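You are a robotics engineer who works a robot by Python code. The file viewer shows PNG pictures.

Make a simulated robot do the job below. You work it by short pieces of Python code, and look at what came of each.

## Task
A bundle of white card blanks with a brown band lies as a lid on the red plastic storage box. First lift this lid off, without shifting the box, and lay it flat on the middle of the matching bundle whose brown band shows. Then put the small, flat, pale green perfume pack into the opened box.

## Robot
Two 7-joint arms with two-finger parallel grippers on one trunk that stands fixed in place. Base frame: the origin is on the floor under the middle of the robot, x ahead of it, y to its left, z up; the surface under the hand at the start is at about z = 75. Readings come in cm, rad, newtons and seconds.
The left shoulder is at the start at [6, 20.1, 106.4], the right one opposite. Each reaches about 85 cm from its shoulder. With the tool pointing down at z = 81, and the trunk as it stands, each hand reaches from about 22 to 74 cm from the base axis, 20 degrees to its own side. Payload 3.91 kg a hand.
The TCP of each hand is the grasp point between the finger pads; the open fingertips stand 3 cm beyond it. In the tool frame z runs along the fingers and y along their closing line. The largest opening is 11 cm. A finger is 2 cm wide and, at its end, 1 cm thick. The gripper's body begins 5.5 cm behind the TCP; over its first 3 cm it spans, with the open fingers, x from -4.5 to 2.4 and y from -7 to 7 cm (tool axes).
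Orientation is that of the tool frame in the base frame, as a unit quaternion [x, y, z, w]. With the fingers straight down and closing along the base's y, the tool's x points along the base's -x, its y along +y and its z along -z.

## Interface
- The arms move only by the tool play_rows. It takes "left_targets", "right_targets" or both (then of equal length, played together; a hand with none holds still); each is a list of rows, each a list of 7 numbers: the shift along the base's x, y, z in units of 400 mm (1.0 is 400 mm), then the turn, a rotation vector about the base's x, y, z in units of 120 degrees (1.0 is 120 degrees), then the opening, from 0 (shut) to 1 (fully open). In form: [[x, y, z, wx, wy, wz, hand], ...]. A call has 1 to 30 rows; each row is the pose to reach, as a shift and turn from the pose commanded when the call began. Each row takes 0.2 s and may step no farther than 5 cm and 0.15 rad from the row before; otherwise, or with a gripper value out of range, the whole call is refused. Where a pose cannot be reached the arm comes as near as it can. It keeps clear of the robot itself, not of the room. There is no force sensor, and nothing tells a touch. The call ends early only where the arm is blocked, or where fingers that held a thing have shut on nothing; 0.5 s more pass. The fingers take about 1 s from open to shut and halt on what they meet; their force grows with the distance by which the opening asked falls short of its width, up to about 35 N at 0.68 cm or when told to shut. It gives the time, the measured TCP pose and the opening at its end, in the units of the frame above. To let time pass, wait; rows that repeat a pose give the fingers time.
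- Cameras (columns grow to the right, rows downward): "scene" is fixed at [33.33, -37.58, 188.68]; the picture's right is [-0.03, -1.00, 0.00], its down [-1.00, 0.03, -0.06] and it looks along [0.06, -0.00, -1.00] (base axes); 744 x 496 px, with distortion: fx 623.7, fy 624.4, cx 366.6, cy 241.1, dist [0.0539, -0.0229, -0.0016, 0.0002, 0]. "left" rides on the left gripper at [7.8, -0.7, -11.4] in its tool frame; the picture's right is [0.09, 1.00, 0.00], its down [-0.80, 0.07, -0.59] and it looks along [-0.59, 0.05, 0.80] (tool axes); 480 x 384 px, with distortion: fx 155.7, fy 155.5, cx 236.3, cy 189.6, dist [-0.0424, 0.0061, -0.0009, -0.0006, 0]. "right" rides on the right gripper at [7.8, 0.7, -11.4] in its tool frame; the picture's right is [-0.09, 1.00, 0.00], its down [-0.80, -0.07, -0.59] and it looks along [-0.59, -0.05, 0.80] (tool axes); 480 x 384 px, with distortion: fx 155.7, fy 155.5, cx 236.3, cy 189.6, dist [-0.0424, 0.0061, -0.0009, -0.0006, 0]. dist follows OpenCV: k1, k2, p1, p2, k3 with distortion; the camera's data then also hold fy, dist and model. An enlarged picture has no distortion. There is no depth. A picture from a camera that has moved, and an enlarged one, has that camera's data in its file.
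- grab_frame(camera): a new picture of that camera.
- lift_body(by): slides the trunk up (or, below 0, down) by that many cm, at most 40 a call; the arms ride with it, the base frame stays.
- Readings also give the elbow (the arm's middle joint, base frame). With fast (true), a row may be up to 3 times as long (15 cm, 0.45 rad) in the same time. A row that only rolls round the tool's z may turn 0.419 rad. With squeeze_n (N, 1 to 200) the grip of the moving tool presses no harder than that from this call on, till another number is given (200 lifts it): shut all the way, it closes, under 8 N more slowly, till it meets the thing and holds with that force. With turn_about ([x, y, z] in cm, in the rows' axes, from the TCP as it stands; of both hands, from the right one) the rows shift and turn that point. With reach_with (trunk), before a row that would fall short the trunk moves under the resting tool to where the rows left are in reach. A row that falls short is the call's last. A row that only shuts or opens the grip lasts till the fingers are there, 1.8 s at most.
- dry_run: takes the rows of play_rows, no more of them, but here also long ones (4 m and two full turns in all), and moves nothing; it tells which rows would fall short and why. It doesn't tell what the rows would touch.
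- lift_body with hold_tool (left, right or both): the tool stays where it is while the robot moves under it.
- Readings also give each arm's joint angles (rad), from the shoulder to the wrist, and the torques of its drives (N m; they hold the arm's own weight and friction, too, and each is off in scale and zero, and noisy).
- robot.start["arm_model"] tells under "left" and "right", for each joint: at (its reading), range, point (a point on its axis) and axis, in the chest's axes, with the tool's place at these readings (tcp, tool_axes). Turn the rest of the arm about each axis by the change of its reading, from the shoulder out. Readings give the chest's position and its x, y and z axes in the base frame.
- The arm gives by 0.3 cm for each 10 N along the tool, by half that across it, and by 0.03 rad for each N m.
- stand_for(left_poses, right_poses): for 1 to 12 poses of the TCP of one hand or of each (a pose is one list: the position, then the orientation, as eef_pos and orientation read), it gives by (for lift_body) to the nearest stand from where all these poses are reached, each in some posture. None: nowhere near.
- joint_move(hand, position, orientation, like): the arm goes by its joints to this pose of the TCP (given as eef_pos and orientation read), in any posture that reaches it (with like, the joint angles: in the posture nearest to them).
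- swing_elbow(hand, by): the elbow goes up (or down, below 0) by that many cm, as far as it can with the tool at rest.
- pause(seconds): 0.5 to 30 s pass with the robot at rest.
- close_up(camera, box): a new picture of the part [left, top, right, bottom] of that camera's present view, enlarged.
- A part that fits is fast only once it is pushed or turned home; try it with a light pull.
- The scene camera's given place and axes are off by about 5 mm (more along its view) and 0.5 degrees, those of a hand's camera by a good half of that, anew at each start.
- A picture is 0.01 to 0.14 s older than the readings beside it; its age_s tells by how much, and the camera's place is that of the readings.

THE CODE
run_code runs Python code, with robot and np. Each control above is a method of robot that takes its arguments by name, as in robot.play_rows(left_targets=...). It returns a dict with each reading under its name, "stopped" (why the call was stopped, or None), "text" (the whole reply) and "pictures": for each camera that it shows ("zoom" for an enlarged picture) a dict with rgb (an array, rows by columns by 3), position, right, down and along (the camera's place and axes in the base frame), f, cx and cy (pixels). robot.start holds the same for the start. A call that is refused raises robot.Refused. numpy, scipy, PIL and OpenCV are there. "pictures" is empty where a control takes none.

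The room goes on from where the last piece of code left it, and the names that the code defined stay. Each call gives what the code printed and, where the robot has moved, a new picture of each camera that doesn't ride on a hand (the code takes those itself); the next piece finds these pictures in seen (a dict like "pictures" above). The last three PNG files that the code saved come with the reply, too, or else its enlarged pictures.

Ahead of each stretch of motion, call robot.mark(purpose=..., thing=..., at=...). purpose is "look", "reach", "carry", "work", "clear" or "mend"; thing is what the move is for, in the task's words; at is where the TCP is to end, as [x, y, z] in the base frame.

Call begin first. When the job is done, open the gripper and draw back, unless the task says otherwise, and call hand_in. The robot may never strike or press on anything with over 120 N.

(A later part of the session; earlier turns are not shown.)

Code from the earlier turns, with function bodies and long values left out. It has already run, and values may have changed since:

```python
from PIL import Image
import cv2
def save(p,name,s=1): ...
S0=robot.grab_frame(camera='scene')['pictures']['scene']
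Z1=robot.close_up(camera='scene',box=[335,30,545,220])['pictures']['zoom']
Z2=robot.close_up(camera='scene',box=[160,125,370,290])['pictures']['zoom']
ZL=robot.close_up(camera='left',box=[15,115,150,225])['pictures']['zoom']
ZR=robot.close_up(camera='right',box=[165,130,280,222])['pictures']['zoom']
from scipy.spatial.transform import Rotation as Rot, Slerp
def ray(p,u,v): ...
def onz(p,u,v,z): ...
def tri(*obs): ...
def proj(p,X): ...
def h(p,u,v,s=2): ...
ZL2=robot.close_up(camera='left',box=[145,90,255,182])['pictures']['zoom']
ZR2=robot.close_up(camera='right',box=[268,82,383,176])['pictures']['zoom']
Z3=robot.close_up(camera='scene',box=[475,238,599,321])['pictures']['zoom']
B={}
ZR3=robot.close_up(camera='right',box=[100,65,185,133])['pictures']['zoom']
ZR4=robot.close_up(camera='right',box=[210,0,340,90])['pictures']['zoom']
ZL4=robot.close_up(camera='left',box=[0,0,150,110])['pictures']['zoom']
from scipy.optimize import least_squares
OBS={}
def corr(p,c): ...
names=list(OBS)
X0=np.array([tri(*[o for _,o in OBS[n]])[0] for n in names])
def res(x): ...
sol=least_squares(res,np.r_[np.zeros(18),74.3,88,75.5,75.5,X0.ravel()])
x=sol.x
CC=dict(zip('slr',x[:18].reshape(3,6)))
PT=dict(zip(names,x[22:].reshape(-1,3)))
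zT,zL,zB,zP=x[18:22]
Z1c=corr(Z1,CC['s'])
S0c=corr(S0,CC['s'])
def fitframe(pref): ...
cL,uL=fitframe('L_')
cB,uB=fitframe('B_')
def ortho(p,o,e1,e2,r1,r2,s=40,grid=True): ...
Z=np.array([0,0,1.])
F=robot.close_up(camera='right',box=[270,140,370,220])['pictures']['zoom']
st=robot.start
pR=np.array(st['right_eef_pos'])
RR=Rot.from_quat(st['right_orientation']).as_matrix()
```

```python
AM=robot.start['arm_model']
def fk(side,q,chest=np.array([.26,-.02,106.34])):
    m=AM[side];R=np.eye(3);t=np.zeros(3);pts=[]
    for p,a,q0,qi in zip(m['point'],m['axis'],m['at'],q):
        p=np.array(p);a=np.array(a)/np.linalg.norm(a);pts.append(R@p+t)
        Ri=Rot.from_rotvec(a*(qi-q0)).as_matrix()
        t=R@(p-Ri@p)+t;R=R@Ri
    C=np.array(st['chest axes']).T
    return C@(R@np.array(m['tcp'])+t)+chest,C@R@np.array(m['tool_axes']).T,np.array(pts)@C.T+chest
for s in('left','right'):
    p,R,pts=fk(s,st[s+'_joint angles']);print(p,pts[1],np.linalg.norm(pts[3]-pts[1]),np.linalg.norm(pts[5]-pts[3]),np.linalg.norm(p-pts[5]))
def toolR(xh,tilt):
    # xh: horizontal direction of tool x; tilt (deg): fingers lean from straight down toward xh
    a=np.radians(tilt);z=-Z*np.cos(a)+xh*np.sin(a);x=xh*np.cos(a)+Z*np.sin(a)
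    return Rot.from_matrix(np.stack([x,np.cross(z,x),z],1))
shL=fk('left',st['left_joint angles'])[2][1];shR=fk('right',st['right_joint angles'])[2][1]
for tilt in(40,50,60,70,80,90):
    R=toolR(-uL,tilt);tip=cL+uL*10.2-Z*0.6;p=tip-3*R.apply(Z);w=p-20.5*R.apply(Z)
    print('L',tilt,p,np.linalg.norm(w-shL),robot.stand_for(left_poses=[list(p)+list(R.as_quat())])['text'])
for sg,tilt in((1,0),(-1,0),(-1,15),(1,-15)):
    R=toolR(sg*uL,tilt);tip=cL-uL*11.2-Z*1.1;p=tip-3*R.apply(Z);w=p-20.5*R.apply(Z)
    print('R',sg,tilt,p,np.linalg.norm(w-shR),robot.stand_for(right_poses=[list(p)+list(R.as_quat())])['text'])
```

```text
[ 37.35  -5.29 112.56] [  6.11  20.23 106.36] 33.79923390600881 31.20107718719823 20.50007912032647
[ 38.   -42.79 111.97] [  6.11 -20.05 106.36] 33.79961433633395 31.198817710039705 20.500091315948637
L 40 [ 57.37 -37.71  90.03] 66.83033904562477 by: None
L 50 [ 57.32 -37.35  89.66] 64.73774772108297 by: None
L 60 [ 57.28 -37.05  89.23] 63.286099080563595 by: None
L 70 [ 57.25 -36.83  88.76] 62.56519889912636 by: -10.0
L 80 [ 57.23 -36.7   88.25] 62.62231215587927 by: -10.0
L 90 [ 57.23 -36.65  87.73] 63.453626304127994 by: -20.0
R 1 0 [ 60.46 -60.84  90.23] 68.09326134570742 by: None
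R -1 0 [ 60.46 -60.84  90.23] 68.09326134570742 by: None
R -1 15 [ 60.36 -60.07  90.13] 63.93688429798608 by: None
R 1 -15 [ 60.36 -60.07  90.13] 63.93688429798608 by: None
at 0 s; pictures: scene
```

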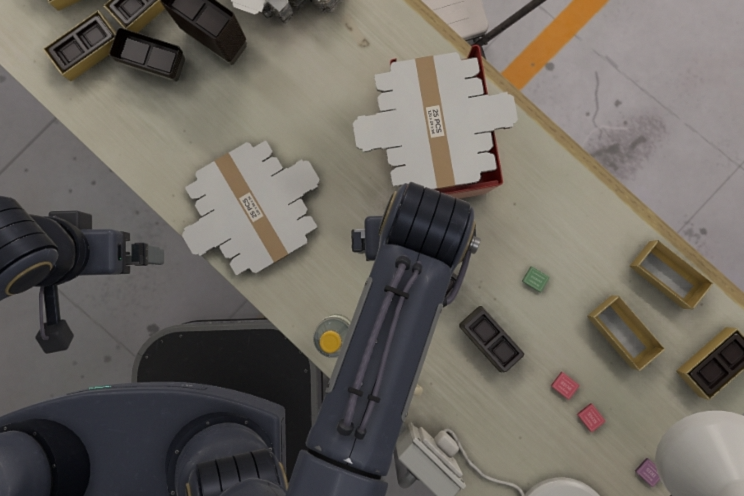

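```python
from scipy.interpolate import CubicSpline, PchipInterpolator
CMD={s:[np.array(st[s+'_eef_pos'],float),Rot.from_quat(st[s+'_orientation']),1.0] for s in('left','right')}
def torows(side,poses):
    p0,R0,_=CMD[side]
    return [[float(v) for v in list((np.array(p)-p0)/40)+list((R*R0.inv()).as_rotvec()/np.radians(120))+[g]] for p,R,g in poses]
def bez(P,t):
    P=[np.array(p,float) for p in P]
    while len(P)>1: P=[a*(1-t)+b*t for a,b in zip(P,P[1:])]
    return P[0]
def ease(n,a=.3):
    t=(np.arange(n)+.5)/n;v=np.sin(np.minimum(1,np.minimum(t,1-t)/a)*np.pi/2);return np.minimum(np.cumsum(v)/v.sum(),1)
def path(start,ctrl,R1,g1,n):
    p0,R0,g0=start;rv=(R1*R0.inv()).as_rotvec()
    return [(bez([p0]+list(ctrl),s),Rot.from_rotvec(rv*s)*R0,g0+(g1-g0)*s) for s in ease(n)]
def steps(side,poses):
    P=[CMD[side]]+list(poses)
    return max(np.linalg.norm(b[0]-a[0]) for a,b in zip(P,P[1:])),max((b[1]*a[1].inv()).magnitude() for a,b in zip(P,P[1:]))
def play(side,poses,**k):
    global last
    last=robot.play_rows(**{side+'_targets':torows(side,poses)},**k)
    CMD[side]=list(poses[-1])
    print('stopped',last['stopped'],'t',last['time_s'])
    print('pos',last[side+'_eef_pos'],'err',np.array(last[side+'_eef_pos'])-poses[-1][0],'rot err',np.degrees((Rot.from_quat(last[side+'_orientation'])*poses[-1][1].inv()).as_rotvec()),'w',last[side+'_width'])
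    print('q',last[side+'_joint angles'],'tau',last[side+'_joint torques'],'elbow',last[side+'_elbow'],'chest',last['chest position'])
    if last['stopped']: print(last['text'])
    return last
TILT=75
def grasp_pose(c,u,r0=9.25,z0=-0.15):
    R=toolR(-u,TILT);M=R.as_matrix()
    corner=c+u*r0+Z*(-1.25+z0)
    return corner+M[:,0]*1-M[:,2]*3,R
pG,RG=grasp_pose(cL,uL);pP,RP=grasp_pose(cB+Z*1.25,uB)
pPre=pG+uL*6+Z*2.5
print(pG,pP,pPre)
A=path(CMD['left'],[pPre+uL*10+Z*7,pPre],RG,.8,20);print(steps('left',A))
seq=A+[(pG,RG,.8),(pG+Z*3,RG,.8)]+path((pG+Z*3,RG,.8),[pP+Z*17,pP],RP,.8,7)+[(pP+Z*12+uB*5,RP,.8)]
d=robot.dry_run(left_targets=torows('left',seq));print(d['text'])
```

```text
[ 57.4  -37.95  88.67] [41.73 -6.78 77.34] [ 56.61 -32.    91.17]
(np.float64(3.0939351057004196), 0.13039885273705798)
every row is in reach
at 0 s; pictures: scene
```

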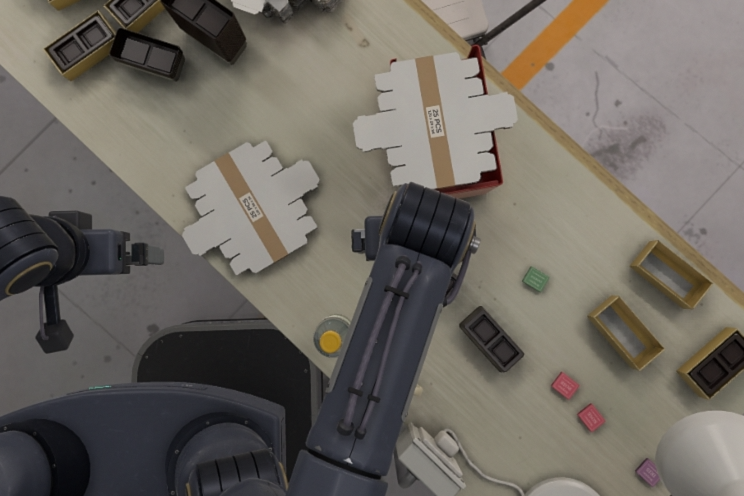

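```python
robot.mark(purpose='reach',thing='bundle of white card blanks lying as a lid on the red box',at=[float(v) for v in pG])
play('left',A)
L1=robot.grab_frame(camera='left')['pictures']['left']
ZL5=robot.close_up(camera='left',box=[150,40,330,184])['pictures']['zoom']
ZR5=robot.close_up(camera='right',box=[215,140,315,220])['pictures']['zoom']
save(L1,'a.png',2);save(ZL5,'b.png',2);save(ZR5,'c.png',2)
```

```text
stopped None t 5.2
pos [56.48, -31.73, 91.36] err [-0.13  0.27  0.19] rot err [ 0.26  0.12 -0.03] w 8.92
q [-0.293, 1.538, 0.503, 0.916, 0.953, 0.464, 1.054] tau [-4.54, -20.44, 5.27, -4.42, 0.55, 0.54, 0.04] elbow [38.23, 11.14, 110.77] chest [0.15, -0.16, 106.36]
at 5 s; pictures: scene, a.png, b.png, c.png
```

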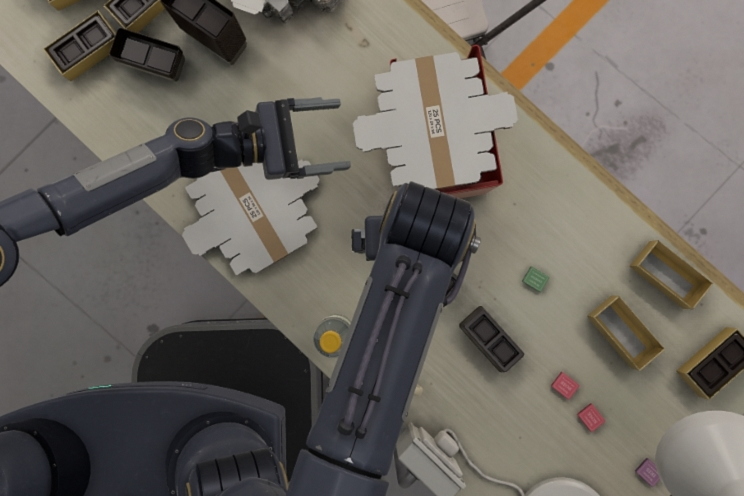

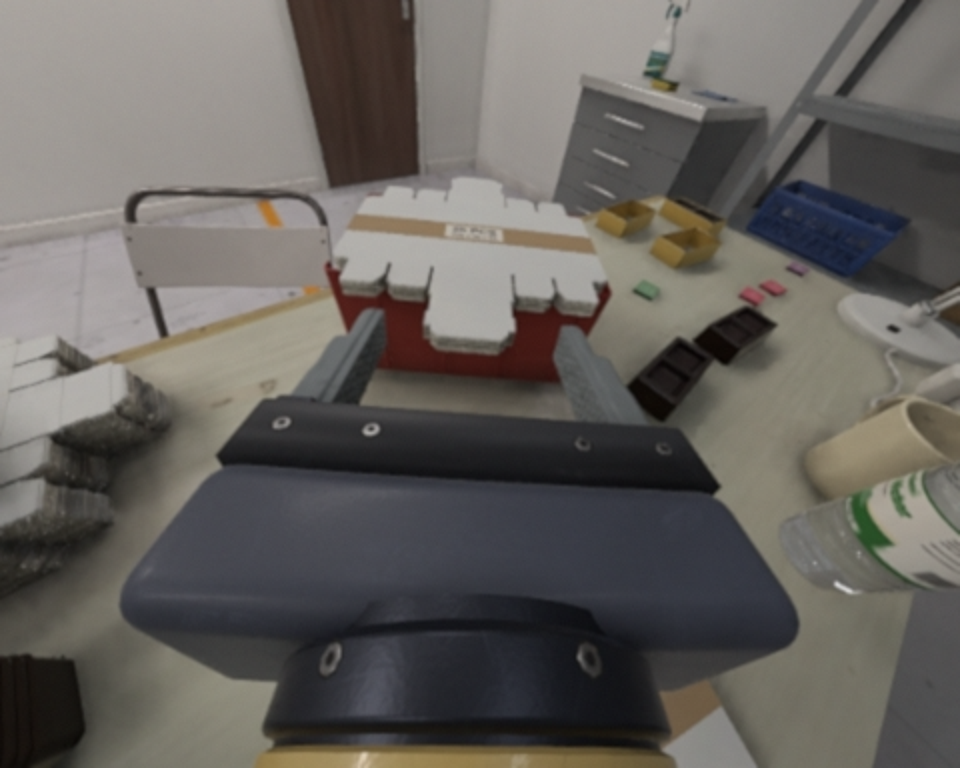

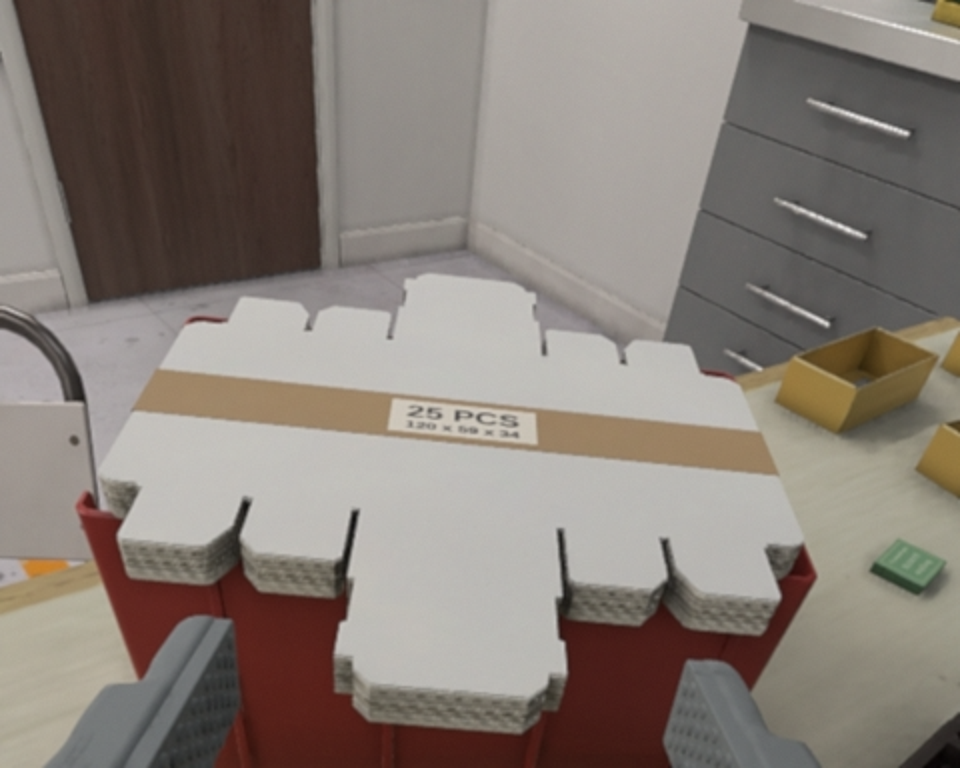

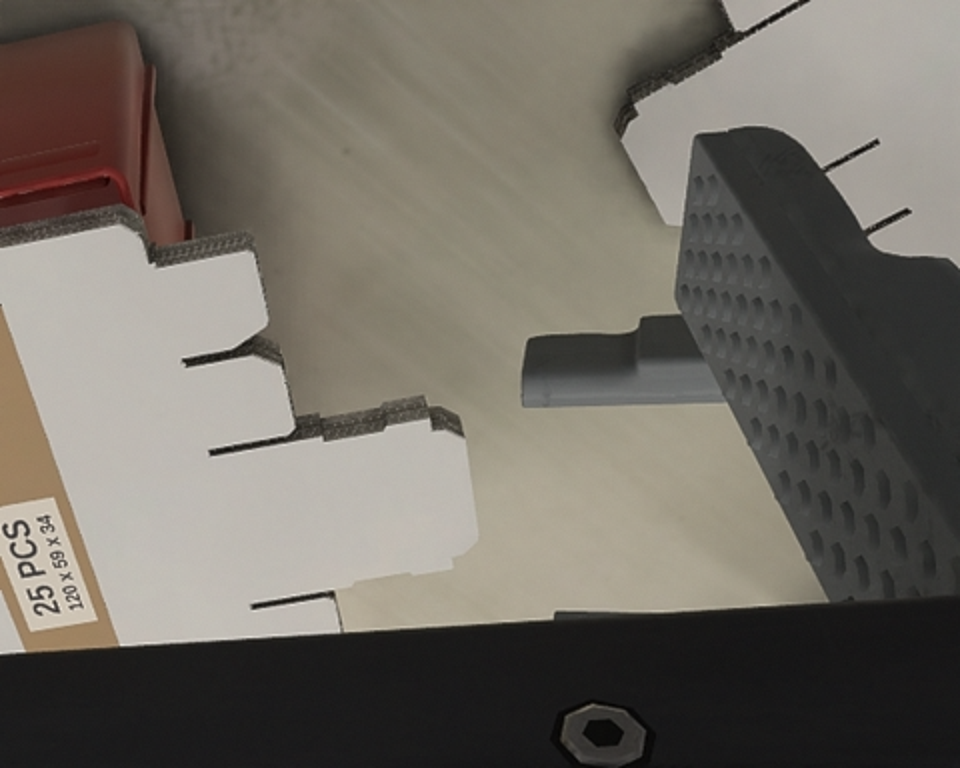

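```python
def corr(p,c):
    q=dict(p);M=np.stack([p['right'],p['down'],p['along']],1)
    R=Rot.from_rotvec(M@c[3:]).as_matrix()
    q['position']=np.array(p['position'])+M@c[:3]
    for k in('right','down','along'): q[k]=R@np.array(p[k])
    return q
for n,uv in dict(L_fl1=(247,497),L_fl2=(355,510),L_nl2=(560,529),L_nl1=(664,538)).items(): OBS[n].append(('l',h(ZL5,*uv)))
OBS['L_b1']=[('s',(Z1,305,73)),('l',h(ZL5,133,410))]
OBS['L_b2']=[('s',(Z1,354,67)),('l',h(ZL5,158,369))]
OBS['L_b3']=[('s',(Z1,362,415)),('l',h(ZL5,779,475)),('l',h(ZL,333,267)),('r',h(ZR,405,302))]
OBS['L_b4']=[('s',(Z1,413,406)),('l',h(ZL5,760,432)),('l',h(ZL,255,269)),('r',h(ZR,310,320))]
OBS['P_nl'].append(('l',h(ZL5,919,582)));OBS['P_fl'].append(('l',h(ZL5,874,563)));OBS['P_fr'].append(('l',h(ZL5,900,540)));OBS['P_nr'].append(('l',h(ZL5,946,561)))
def BA():
    global names,CC,PT,zT,zL,zB,zP
    names=list(OBS)
    X0=np.array([tri(*[o for _,o in OBS[n]])[0] for n in names])
    sol=least_squares(res,np.r_[np.zeros(18),74.3,88,75.5,75.5,X0.ravel()])
    x=sol.x;CC=dict(zip('slr',x[:18].reshape(3,6)))
    for k in CC: print(k,CC[k][:3],np.degrees(CC[k][3:]))
    print(x[18:22],sol.cost,len(sol.fun),np.sqrt(np.diag(np.linalg.inv(sol.jac.T@sol.jac)))[18:25])
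    PT=dict(zip(names,x[22:].reshape(-1,3)));zT,zL,zB,zP=x[18:22]
BA()
def fitframe(pref):
    P={k[2:]:v for k,v in PT.items() if k.startswith(pref) and k[2]!='b'}
    c=np.mean(list(P.values()),0)
    u=sum(P[a+'l'+b]-P[a+'r'+b] for a in 'nf' for b in '12');u[2]=0;u/=np.linalg.norm(u)
    return c,u
cL,uL=fitframe('L_');cB,uB=fitframe('B_')
print(cL,np.degrees(np.arctan2(uL[1],uL[0])),cB,np.degrees(np.arctan2(uB[1],uB[0])))
Z5=robot.close_up(camera='scene',box=[290,85,430,185])['pictures']['zoom']
pl=np.array(last['left_eef_pos']);Rl=Rot.from_quat(last['left_orientation'])
tips=np.array([pl+Rl.apply([a,b*4.3,3]) for a in(1,-1) for b in(1,-1)])
def draw(p,X,name,s=2):
    im=cv2.resize(np.asarray(p['rgb']).astype(np.uint8),None,fx=s,fy=s,interpolation=cv2.INTER_CUBIC)
    for u,v in proj(p,X): cv2.circle(im,(int((u+.5)*s),int((v+.5)*s)),3,(255,0,255),1)
    Image.fromarray(im).save(name)
vL=np.cross(Z,uL)
tb=np.array([cL+uL*r+vL*s*w+Z*z for r,w in((13.3,1.9),(12.4,2.87)) for s in(1,-1) for z in(0,-1.25)])
draw(corr(Z5,CC['s']),np.r_[tips,tb],'a.png');draw(corr(ZL5,CC['l']),np.r_[tips,tb],'b.png');draw(corr(ZR5,CC['r']),np.r_[tips,tb],'c.png')
```

```text
s [-0.08  0.27  0.15] [ 0.36  0.   -0.16]
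l [ 0.02  0.18 -0.07] [ 0.14 -0.18 -0.29]
r [ 0.3  -0.11  0.24] [-0.31 -0.02 -0.01]
[74.64 88.51 75.93 75.32] 31.212530115544595 239 [0.19 0.14 0.18 0.19 0.1  0.15 0.14]
[ 59.11 -49.47  88.51] 97.66802849197447 [ 47.7  -17.03  75.93] 119.21509036117034
at 5 s; pictures: a.png, b.png, c.png
```

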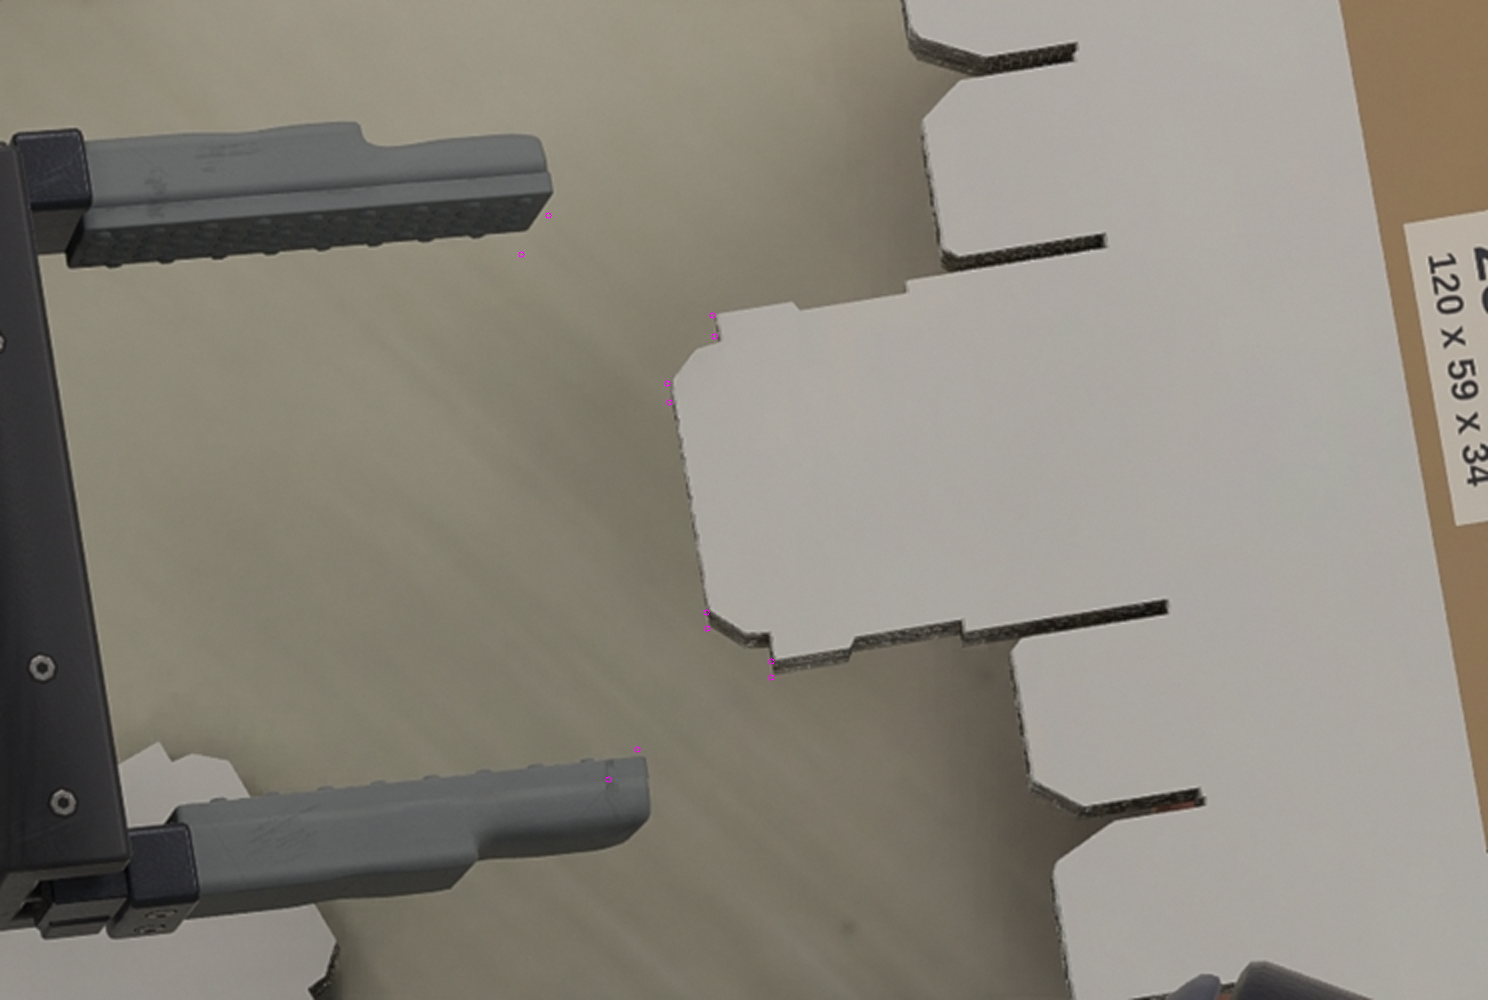

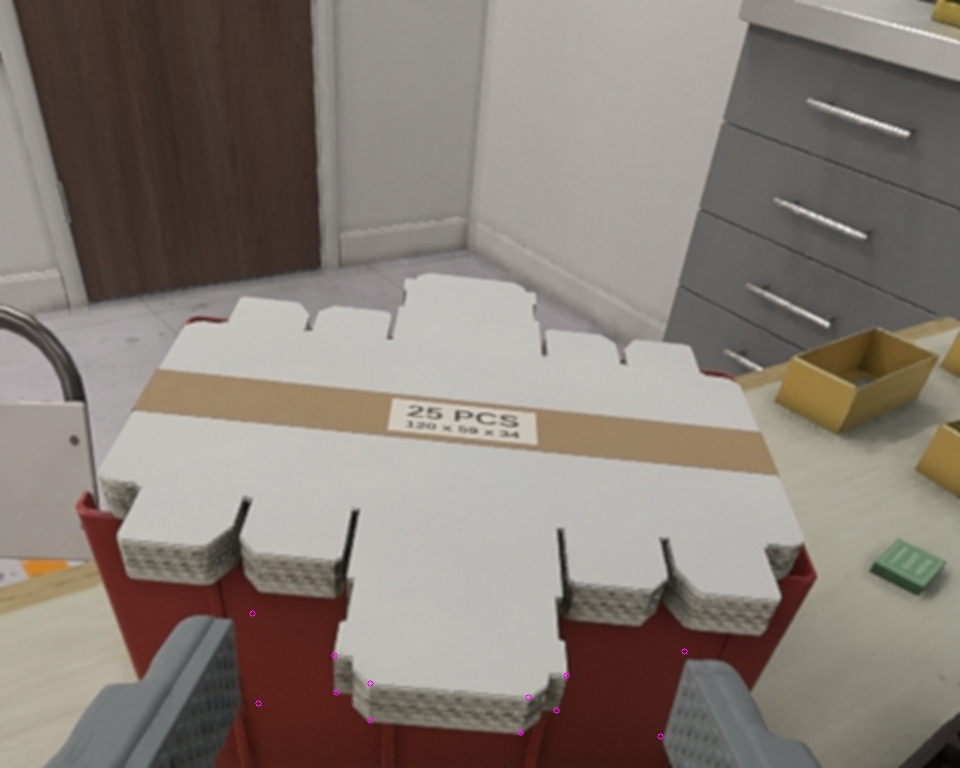

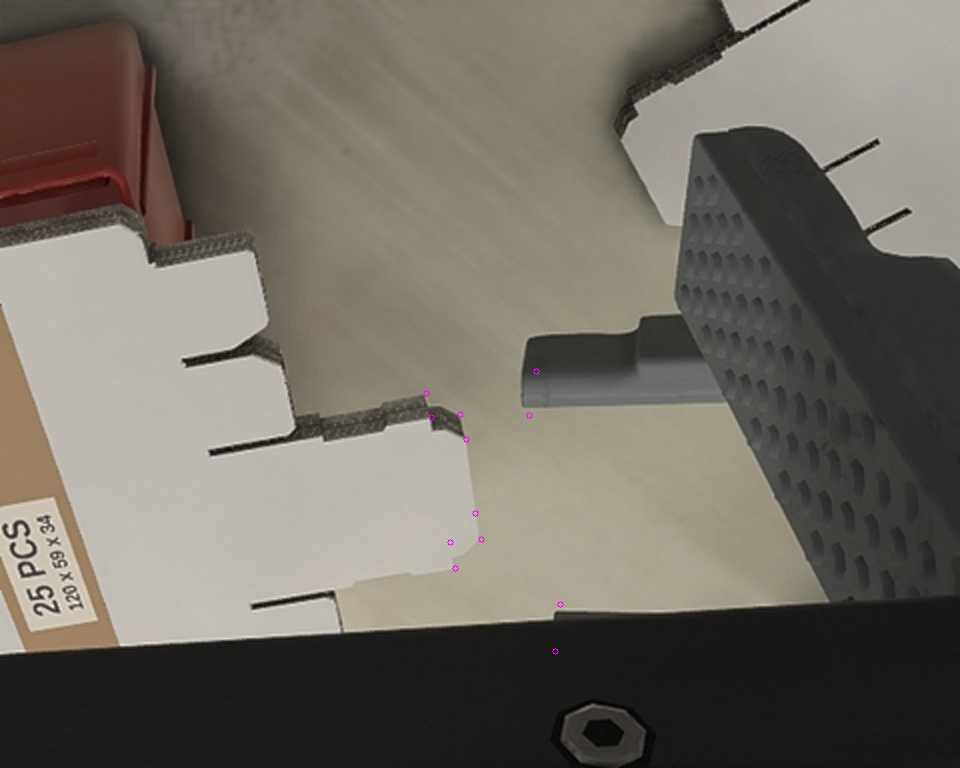

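```python
CMD['left'][0]=pl.copy()
pG,RG=grasp_pose(cL+vL*0.1,uL,r0=9.35,z0=-0.2)
Bp=path(CMD['left'],[pG+uL*3,pG],RG,.68,6)
play('left',Bp)
Z6=robot.close_up(camera='scene',box=[290,85,430,185])['pictures']['zoom']
ZL6=robot.close_up(camera='left',box=[150,80,330,224])['pictures']['zoom']
ZR6=robot.close_up(camera='right',box=[215,140,315,220])['pictures']['zoom']
save(Z6,'a.png',2);save(ZL6,'b.png',2);save(ZR6,'c.png',2)
```

```text
stopped None t 6.7
pos [57.53, -37.65, 88.91] err [ 0.12 -0.05  0.11] rot err [ 0.49  0.13 -0.08] w 7.58
q [-0.475, 1.745, 0.393, 0.504, 0.904, 0.571, 1.271] tau [-4.76, -22.62, 3.29, -5.51, 0.68, 0.17, 0.08] elbow [35.71, 3.95, 106.22] chest [0.14, -0.19, 106.36]
at 7 s; pictures: scene, a.png, b.png, c.png
```

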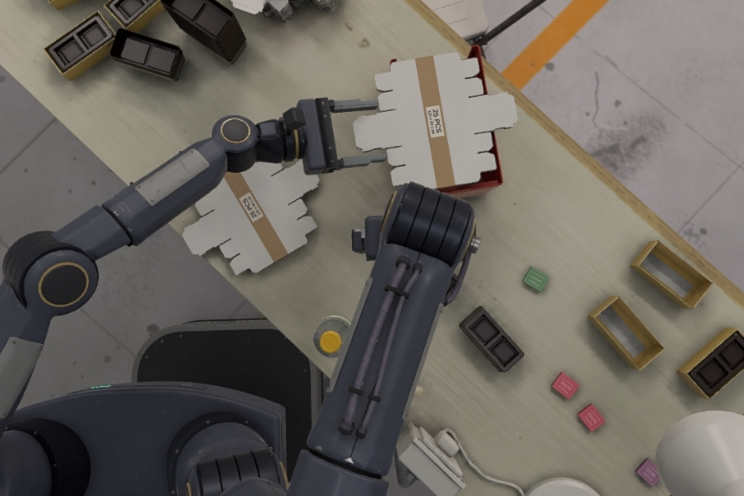

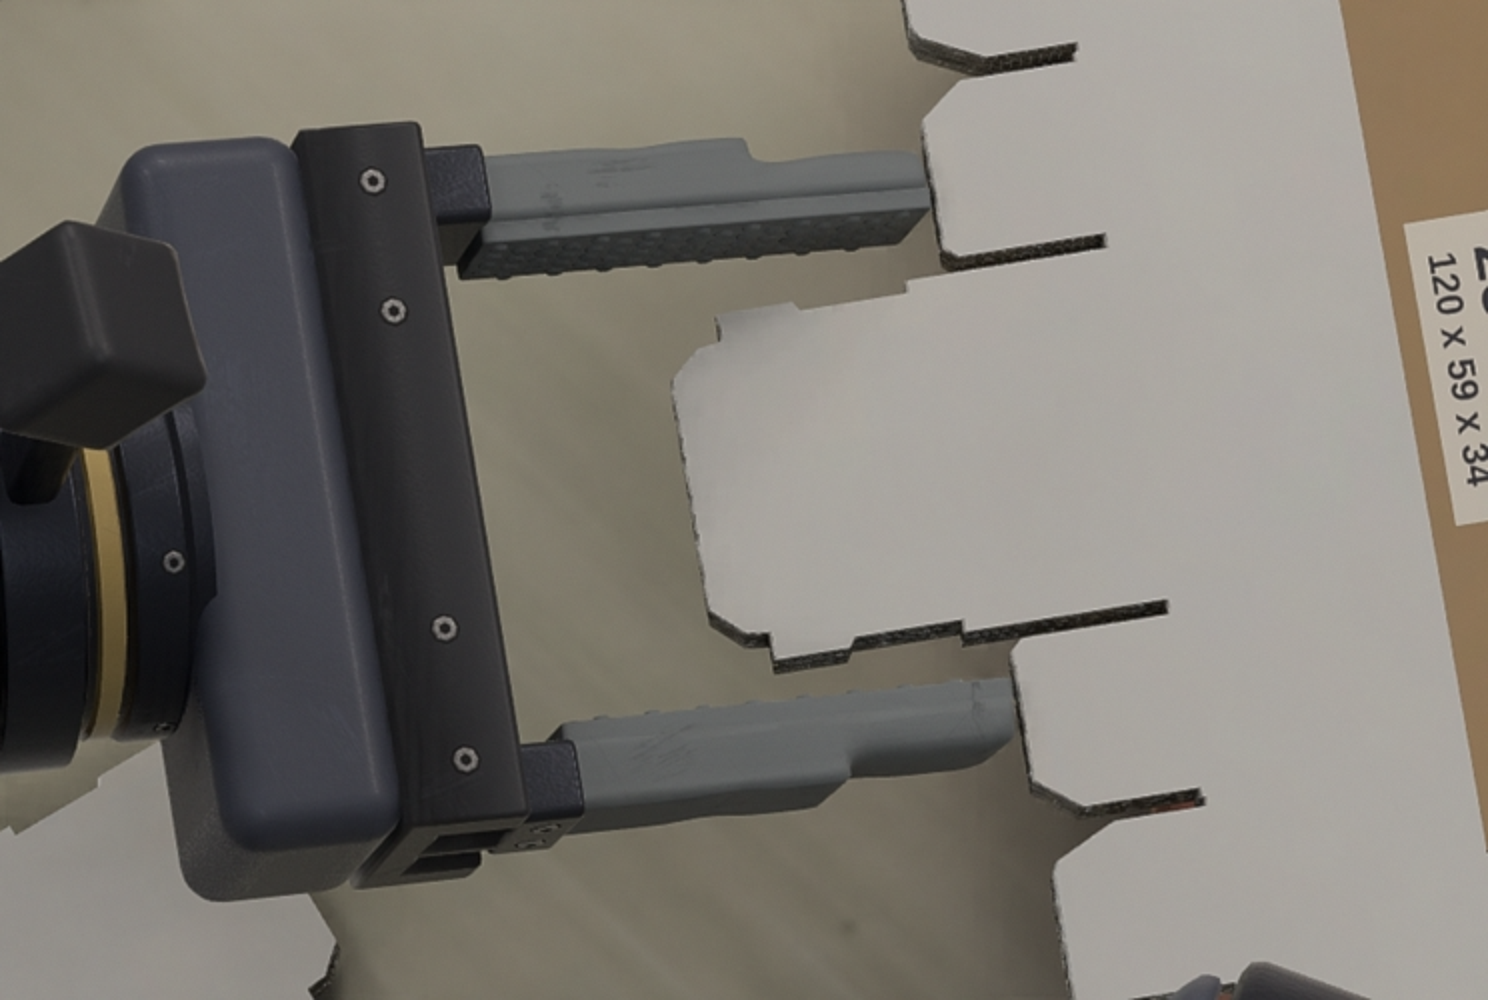

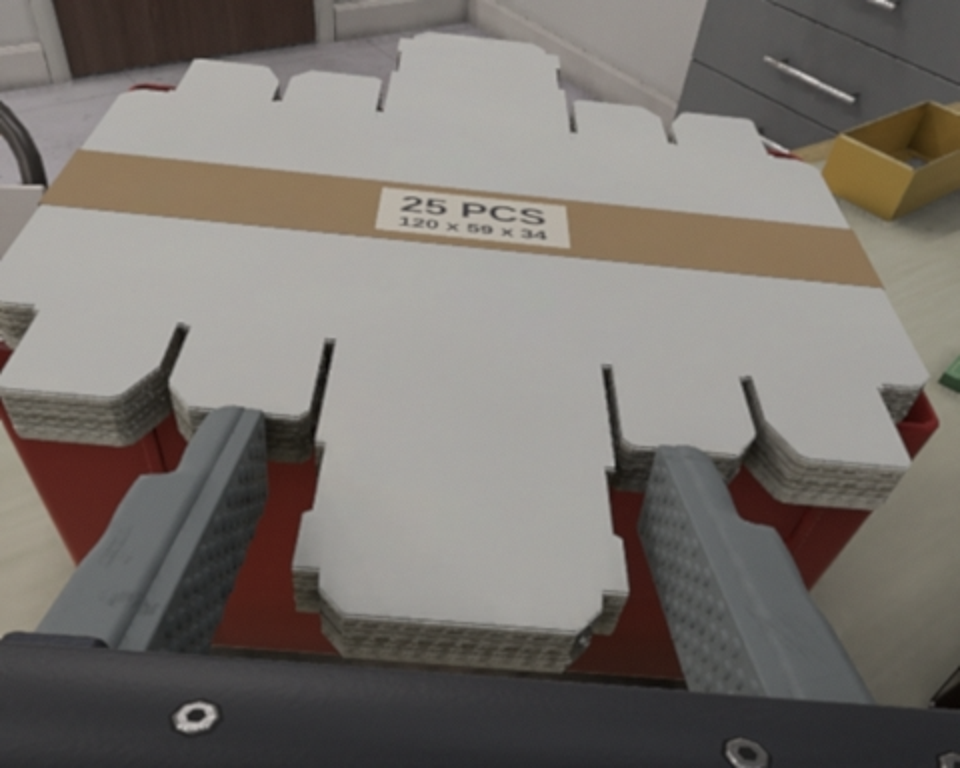

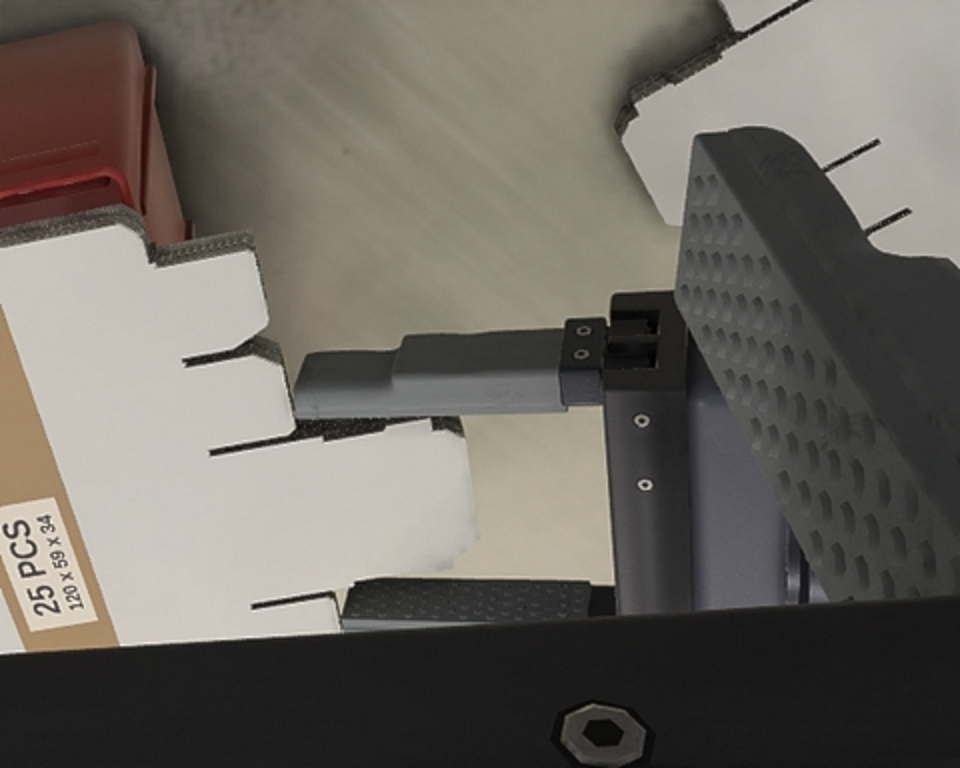

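```python
s6,l6,r6=corr(Z6,CC['s']),corr(ZL6,CC['l']),corr(ZR6,CC['r'])
def loc(X): return np.array([(X-cL)@uL,(X-cL)@vL,(X-cL)[2]])
for n,o in dict(far_up=[h(s6,930,206),h(l6,263,415)],far_low=[h(s6,900,244),h(l6,268,492),h(r6,359,580)],near_up=[h(s6,1008,678),h(l6,659,450),h(r6,295,416)],
   ear_far=[h(s6,716,315),h(l6,293,567),h(r6,454,569)],ear_near=[h(s6,774,659),h(l6,627,592),h(r6,430,417)],ear_near_low=[h(s6,775,674),h(l6,615,631),h(r6,426,395)]).items():
    X,e=tri(*o);print(n,loc(X),e)
```

```text
far_up [ 8.64 -4.05  0.09] [0.02 0.02]
far_low [ 9.25 -3.97 -1.43] [0.13 0.05 0.12]
near_up [8.67 3.83 0.11] [0.03 0.02 0.03]
ear_far [12.35 -2.88  0.03] [0.03 0.03 0.01]
ear_near [12.35  2.86  0.  ] [0.01 0.03 0.04]
ear_near_low [12.37  2.89 -1.1 ] [0.04 0.01 0.03]
at 7 s; pictures: none, as the robot has not moved
```

```python
pG2=pG+vL*0.08
play('left',[(pG2,RG,0.0)])
ZL7=robot.close_up(camera='left',box=[150,80,330,224])['pictures']['zoom']
if 5.0<last['left_width']<6.2:
    pP,RP=grasp_pose(cB+Z*1.25,uB,r0=9.35,z0=-0.2)
    robot.mark(purpose='carry',thing='lid bundle, onto the matching bundle whose brown band shows',at=[float(v) for v in pP])
    play('left',path(CMD['left'],[pG2+Z*2,pG2+Z*3.5+uL*0.5],RG,0.0,6))
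ZL8=robot.close_up(camera='left',box=[150,80,330,224])['pictures']['zoom']
ZR8=robot.close_up(camera='right',box=[165,130,280,222])['pictures']['zoom']
save(ZL7,'a.png',2);save(ZL8,'b.png',2);save(ZR8,'c.png',2)
```

```text
stopped None t 7.9
pos [57.48, -37.69, 88.96] err [ 0.15 -0.08  0.16] rot err [ 0.12  0.24 -0.18] w 5.78
q [-0.475, 1.747, 0.398, 0.504, 0.906, 0.572, 1.265] tau [-4.21, -21.59, 2.66, -5.16, 0.58, -0.01, 0.23] elbow [35.88, 3.82, 106.25] chest [0.14, -0.18, 106.36]
stopped None t 9.6
pos [57.33, -37.29, 92.22] err [ 0.07 -0.17 -0.08] rot err [0.5  0.   0.02] w 5.78
q [-0.468, 1.644, 0.401, 0.62, 0.909, 0.531, 1.276] tau [-5.58, -24.77, 5.24, -6.95, 1.25, 0.55, -0.04] elbow [36.2, 4.96, 109.59] chest [0.17, -0.21, 106.36]
at 10 s; pictures: scene, a.png, b.png, c.png
```

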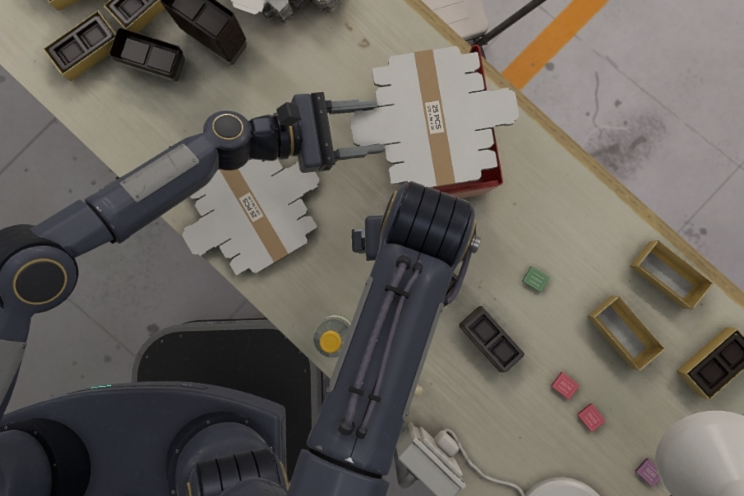

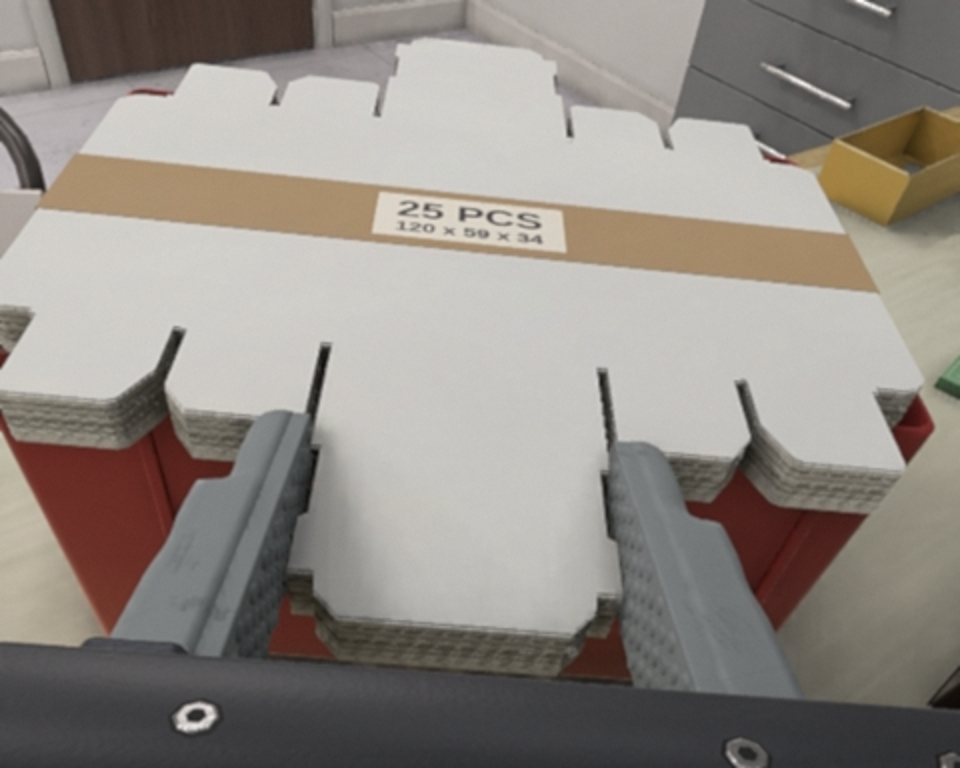

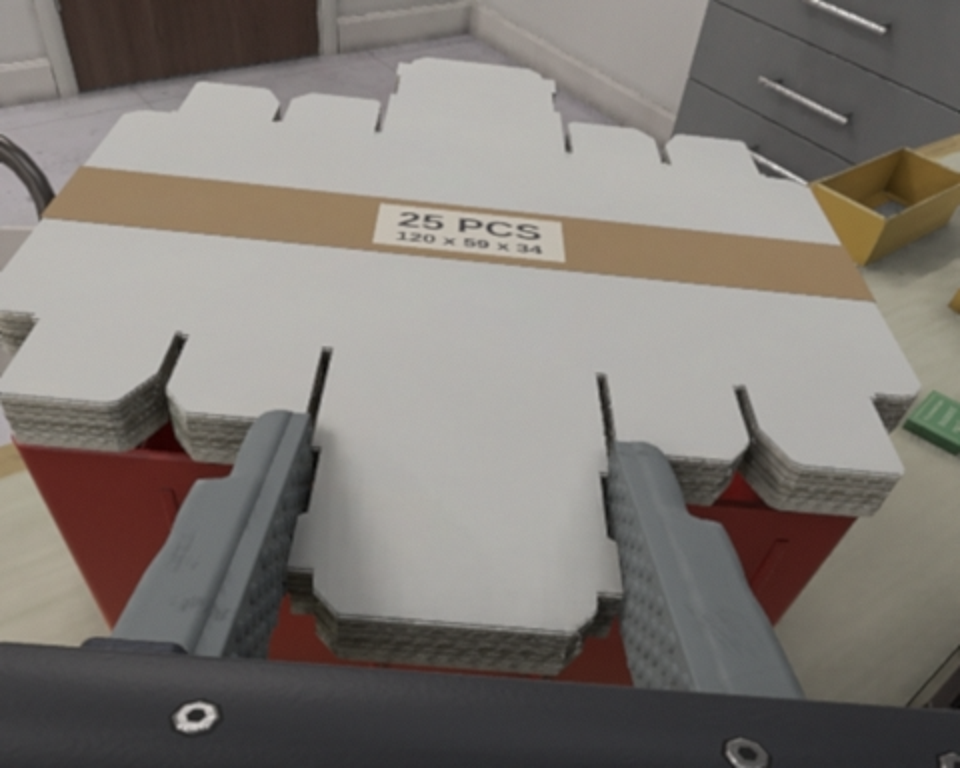

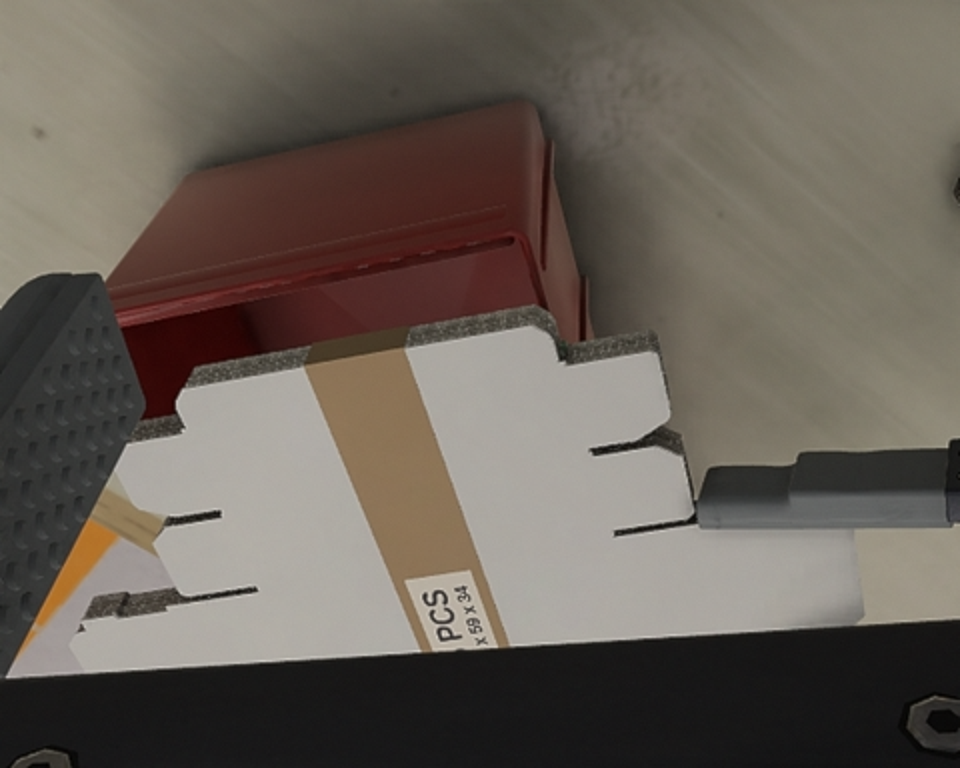

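```python
def gray(p): return cv2.cvtColor(np.asarray(p['rgb']).astype(np.uint8),cv2.COLOR_RGB2GRAY)
def labelshift(p):
    T=gray(ZL7)[92:130,180:290];m=cv2.matchTemplate(gray(p),T,cv2.TM_CCOEFF_NORMED);_,v,_,l=cv2.minMaxLoc(m);return l[0]-180,l[1]-92,v
ZL9=robot.close_up(camera='left',box=[150,80,330,224])['pictures']['zoom']
print(labelshift(ZL8),labelshift(ZL9))
if labelshift(ZL9)[1]<=labelshift(ZL8)[1]+2:
    RP=toolR(-uB,TILT+2.0)
    p0=CMD['left'][0];pH=pP+Z*3.0
    C=path(CMD['left'],[p0+uL*14+Z*2+np.array([-2,0,0]),pH+Z*14,pH],RP,0.0,20)
    print(steps('left',C))
    off=RG.inv().apply(cL-uL*13.3-Z*2.2-pG)
    print(np.array([p+R.apply(off) for p,R,g in C])[::2])
    play('left',C)
    ZL10=robot.close_up(camera='left',box=[150,80,330,224])['pictures']['zoom'];print(labelshift(ZL10))
    ZR10=robot.close_up(camera='right',box=[268,82,383,176])['pictures']['zoom']
    Z10=robot.close_up(camera='scene',box=[160,125,370,290])['pictures']['zoom']
    save(ZL10,'a.png',2);save(ZR10,'b.png',2);save(Z10,'c.png',2)
else: save(ZL9,'a.png',2)
```

```text
(0, 5, 0.9110607504844666) (0, 5, 0.9114720225334167)
(np.float64(2.955632920161983), 0.024114519034298995)
[[ 60.72 -61.81  89.87]
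 [ 60.47 -59.05  90.27]
 [ 59.69 -54.18  90.81]
 [ 58.41 -48.55  91.05]
 [ 56.94 -43.16  90.75]
 [ 55.53 -38.26  89.74]
 [ 54.4  -34.11  87.87]
 [ 53.8  -30.97  85.  ]
 [ 53.88 -29.22  81.6 ]
 [ 54.25 -28.69  79.21]]
stopped None t 14.4
pos [41.84, -6.57, 80.59] err [-0.01 -0.01  0.11] rot err [ 0.18  0.2  -0.33] w 5.78
q [1.051, 2.009, 0.974, 2.018, 0.278, -0.318, 0.506] tau [-2.54, -5.96, 7.0, 5.73, -0.31, 1.98, 0.02] elbow [21.33, 40.13, 84.06] chest [0.27, -0.12, 106.34]
(-2, 23, 0.428213894367218)
at 14 s; pictures: scene, a.png, b.png, c.png
```

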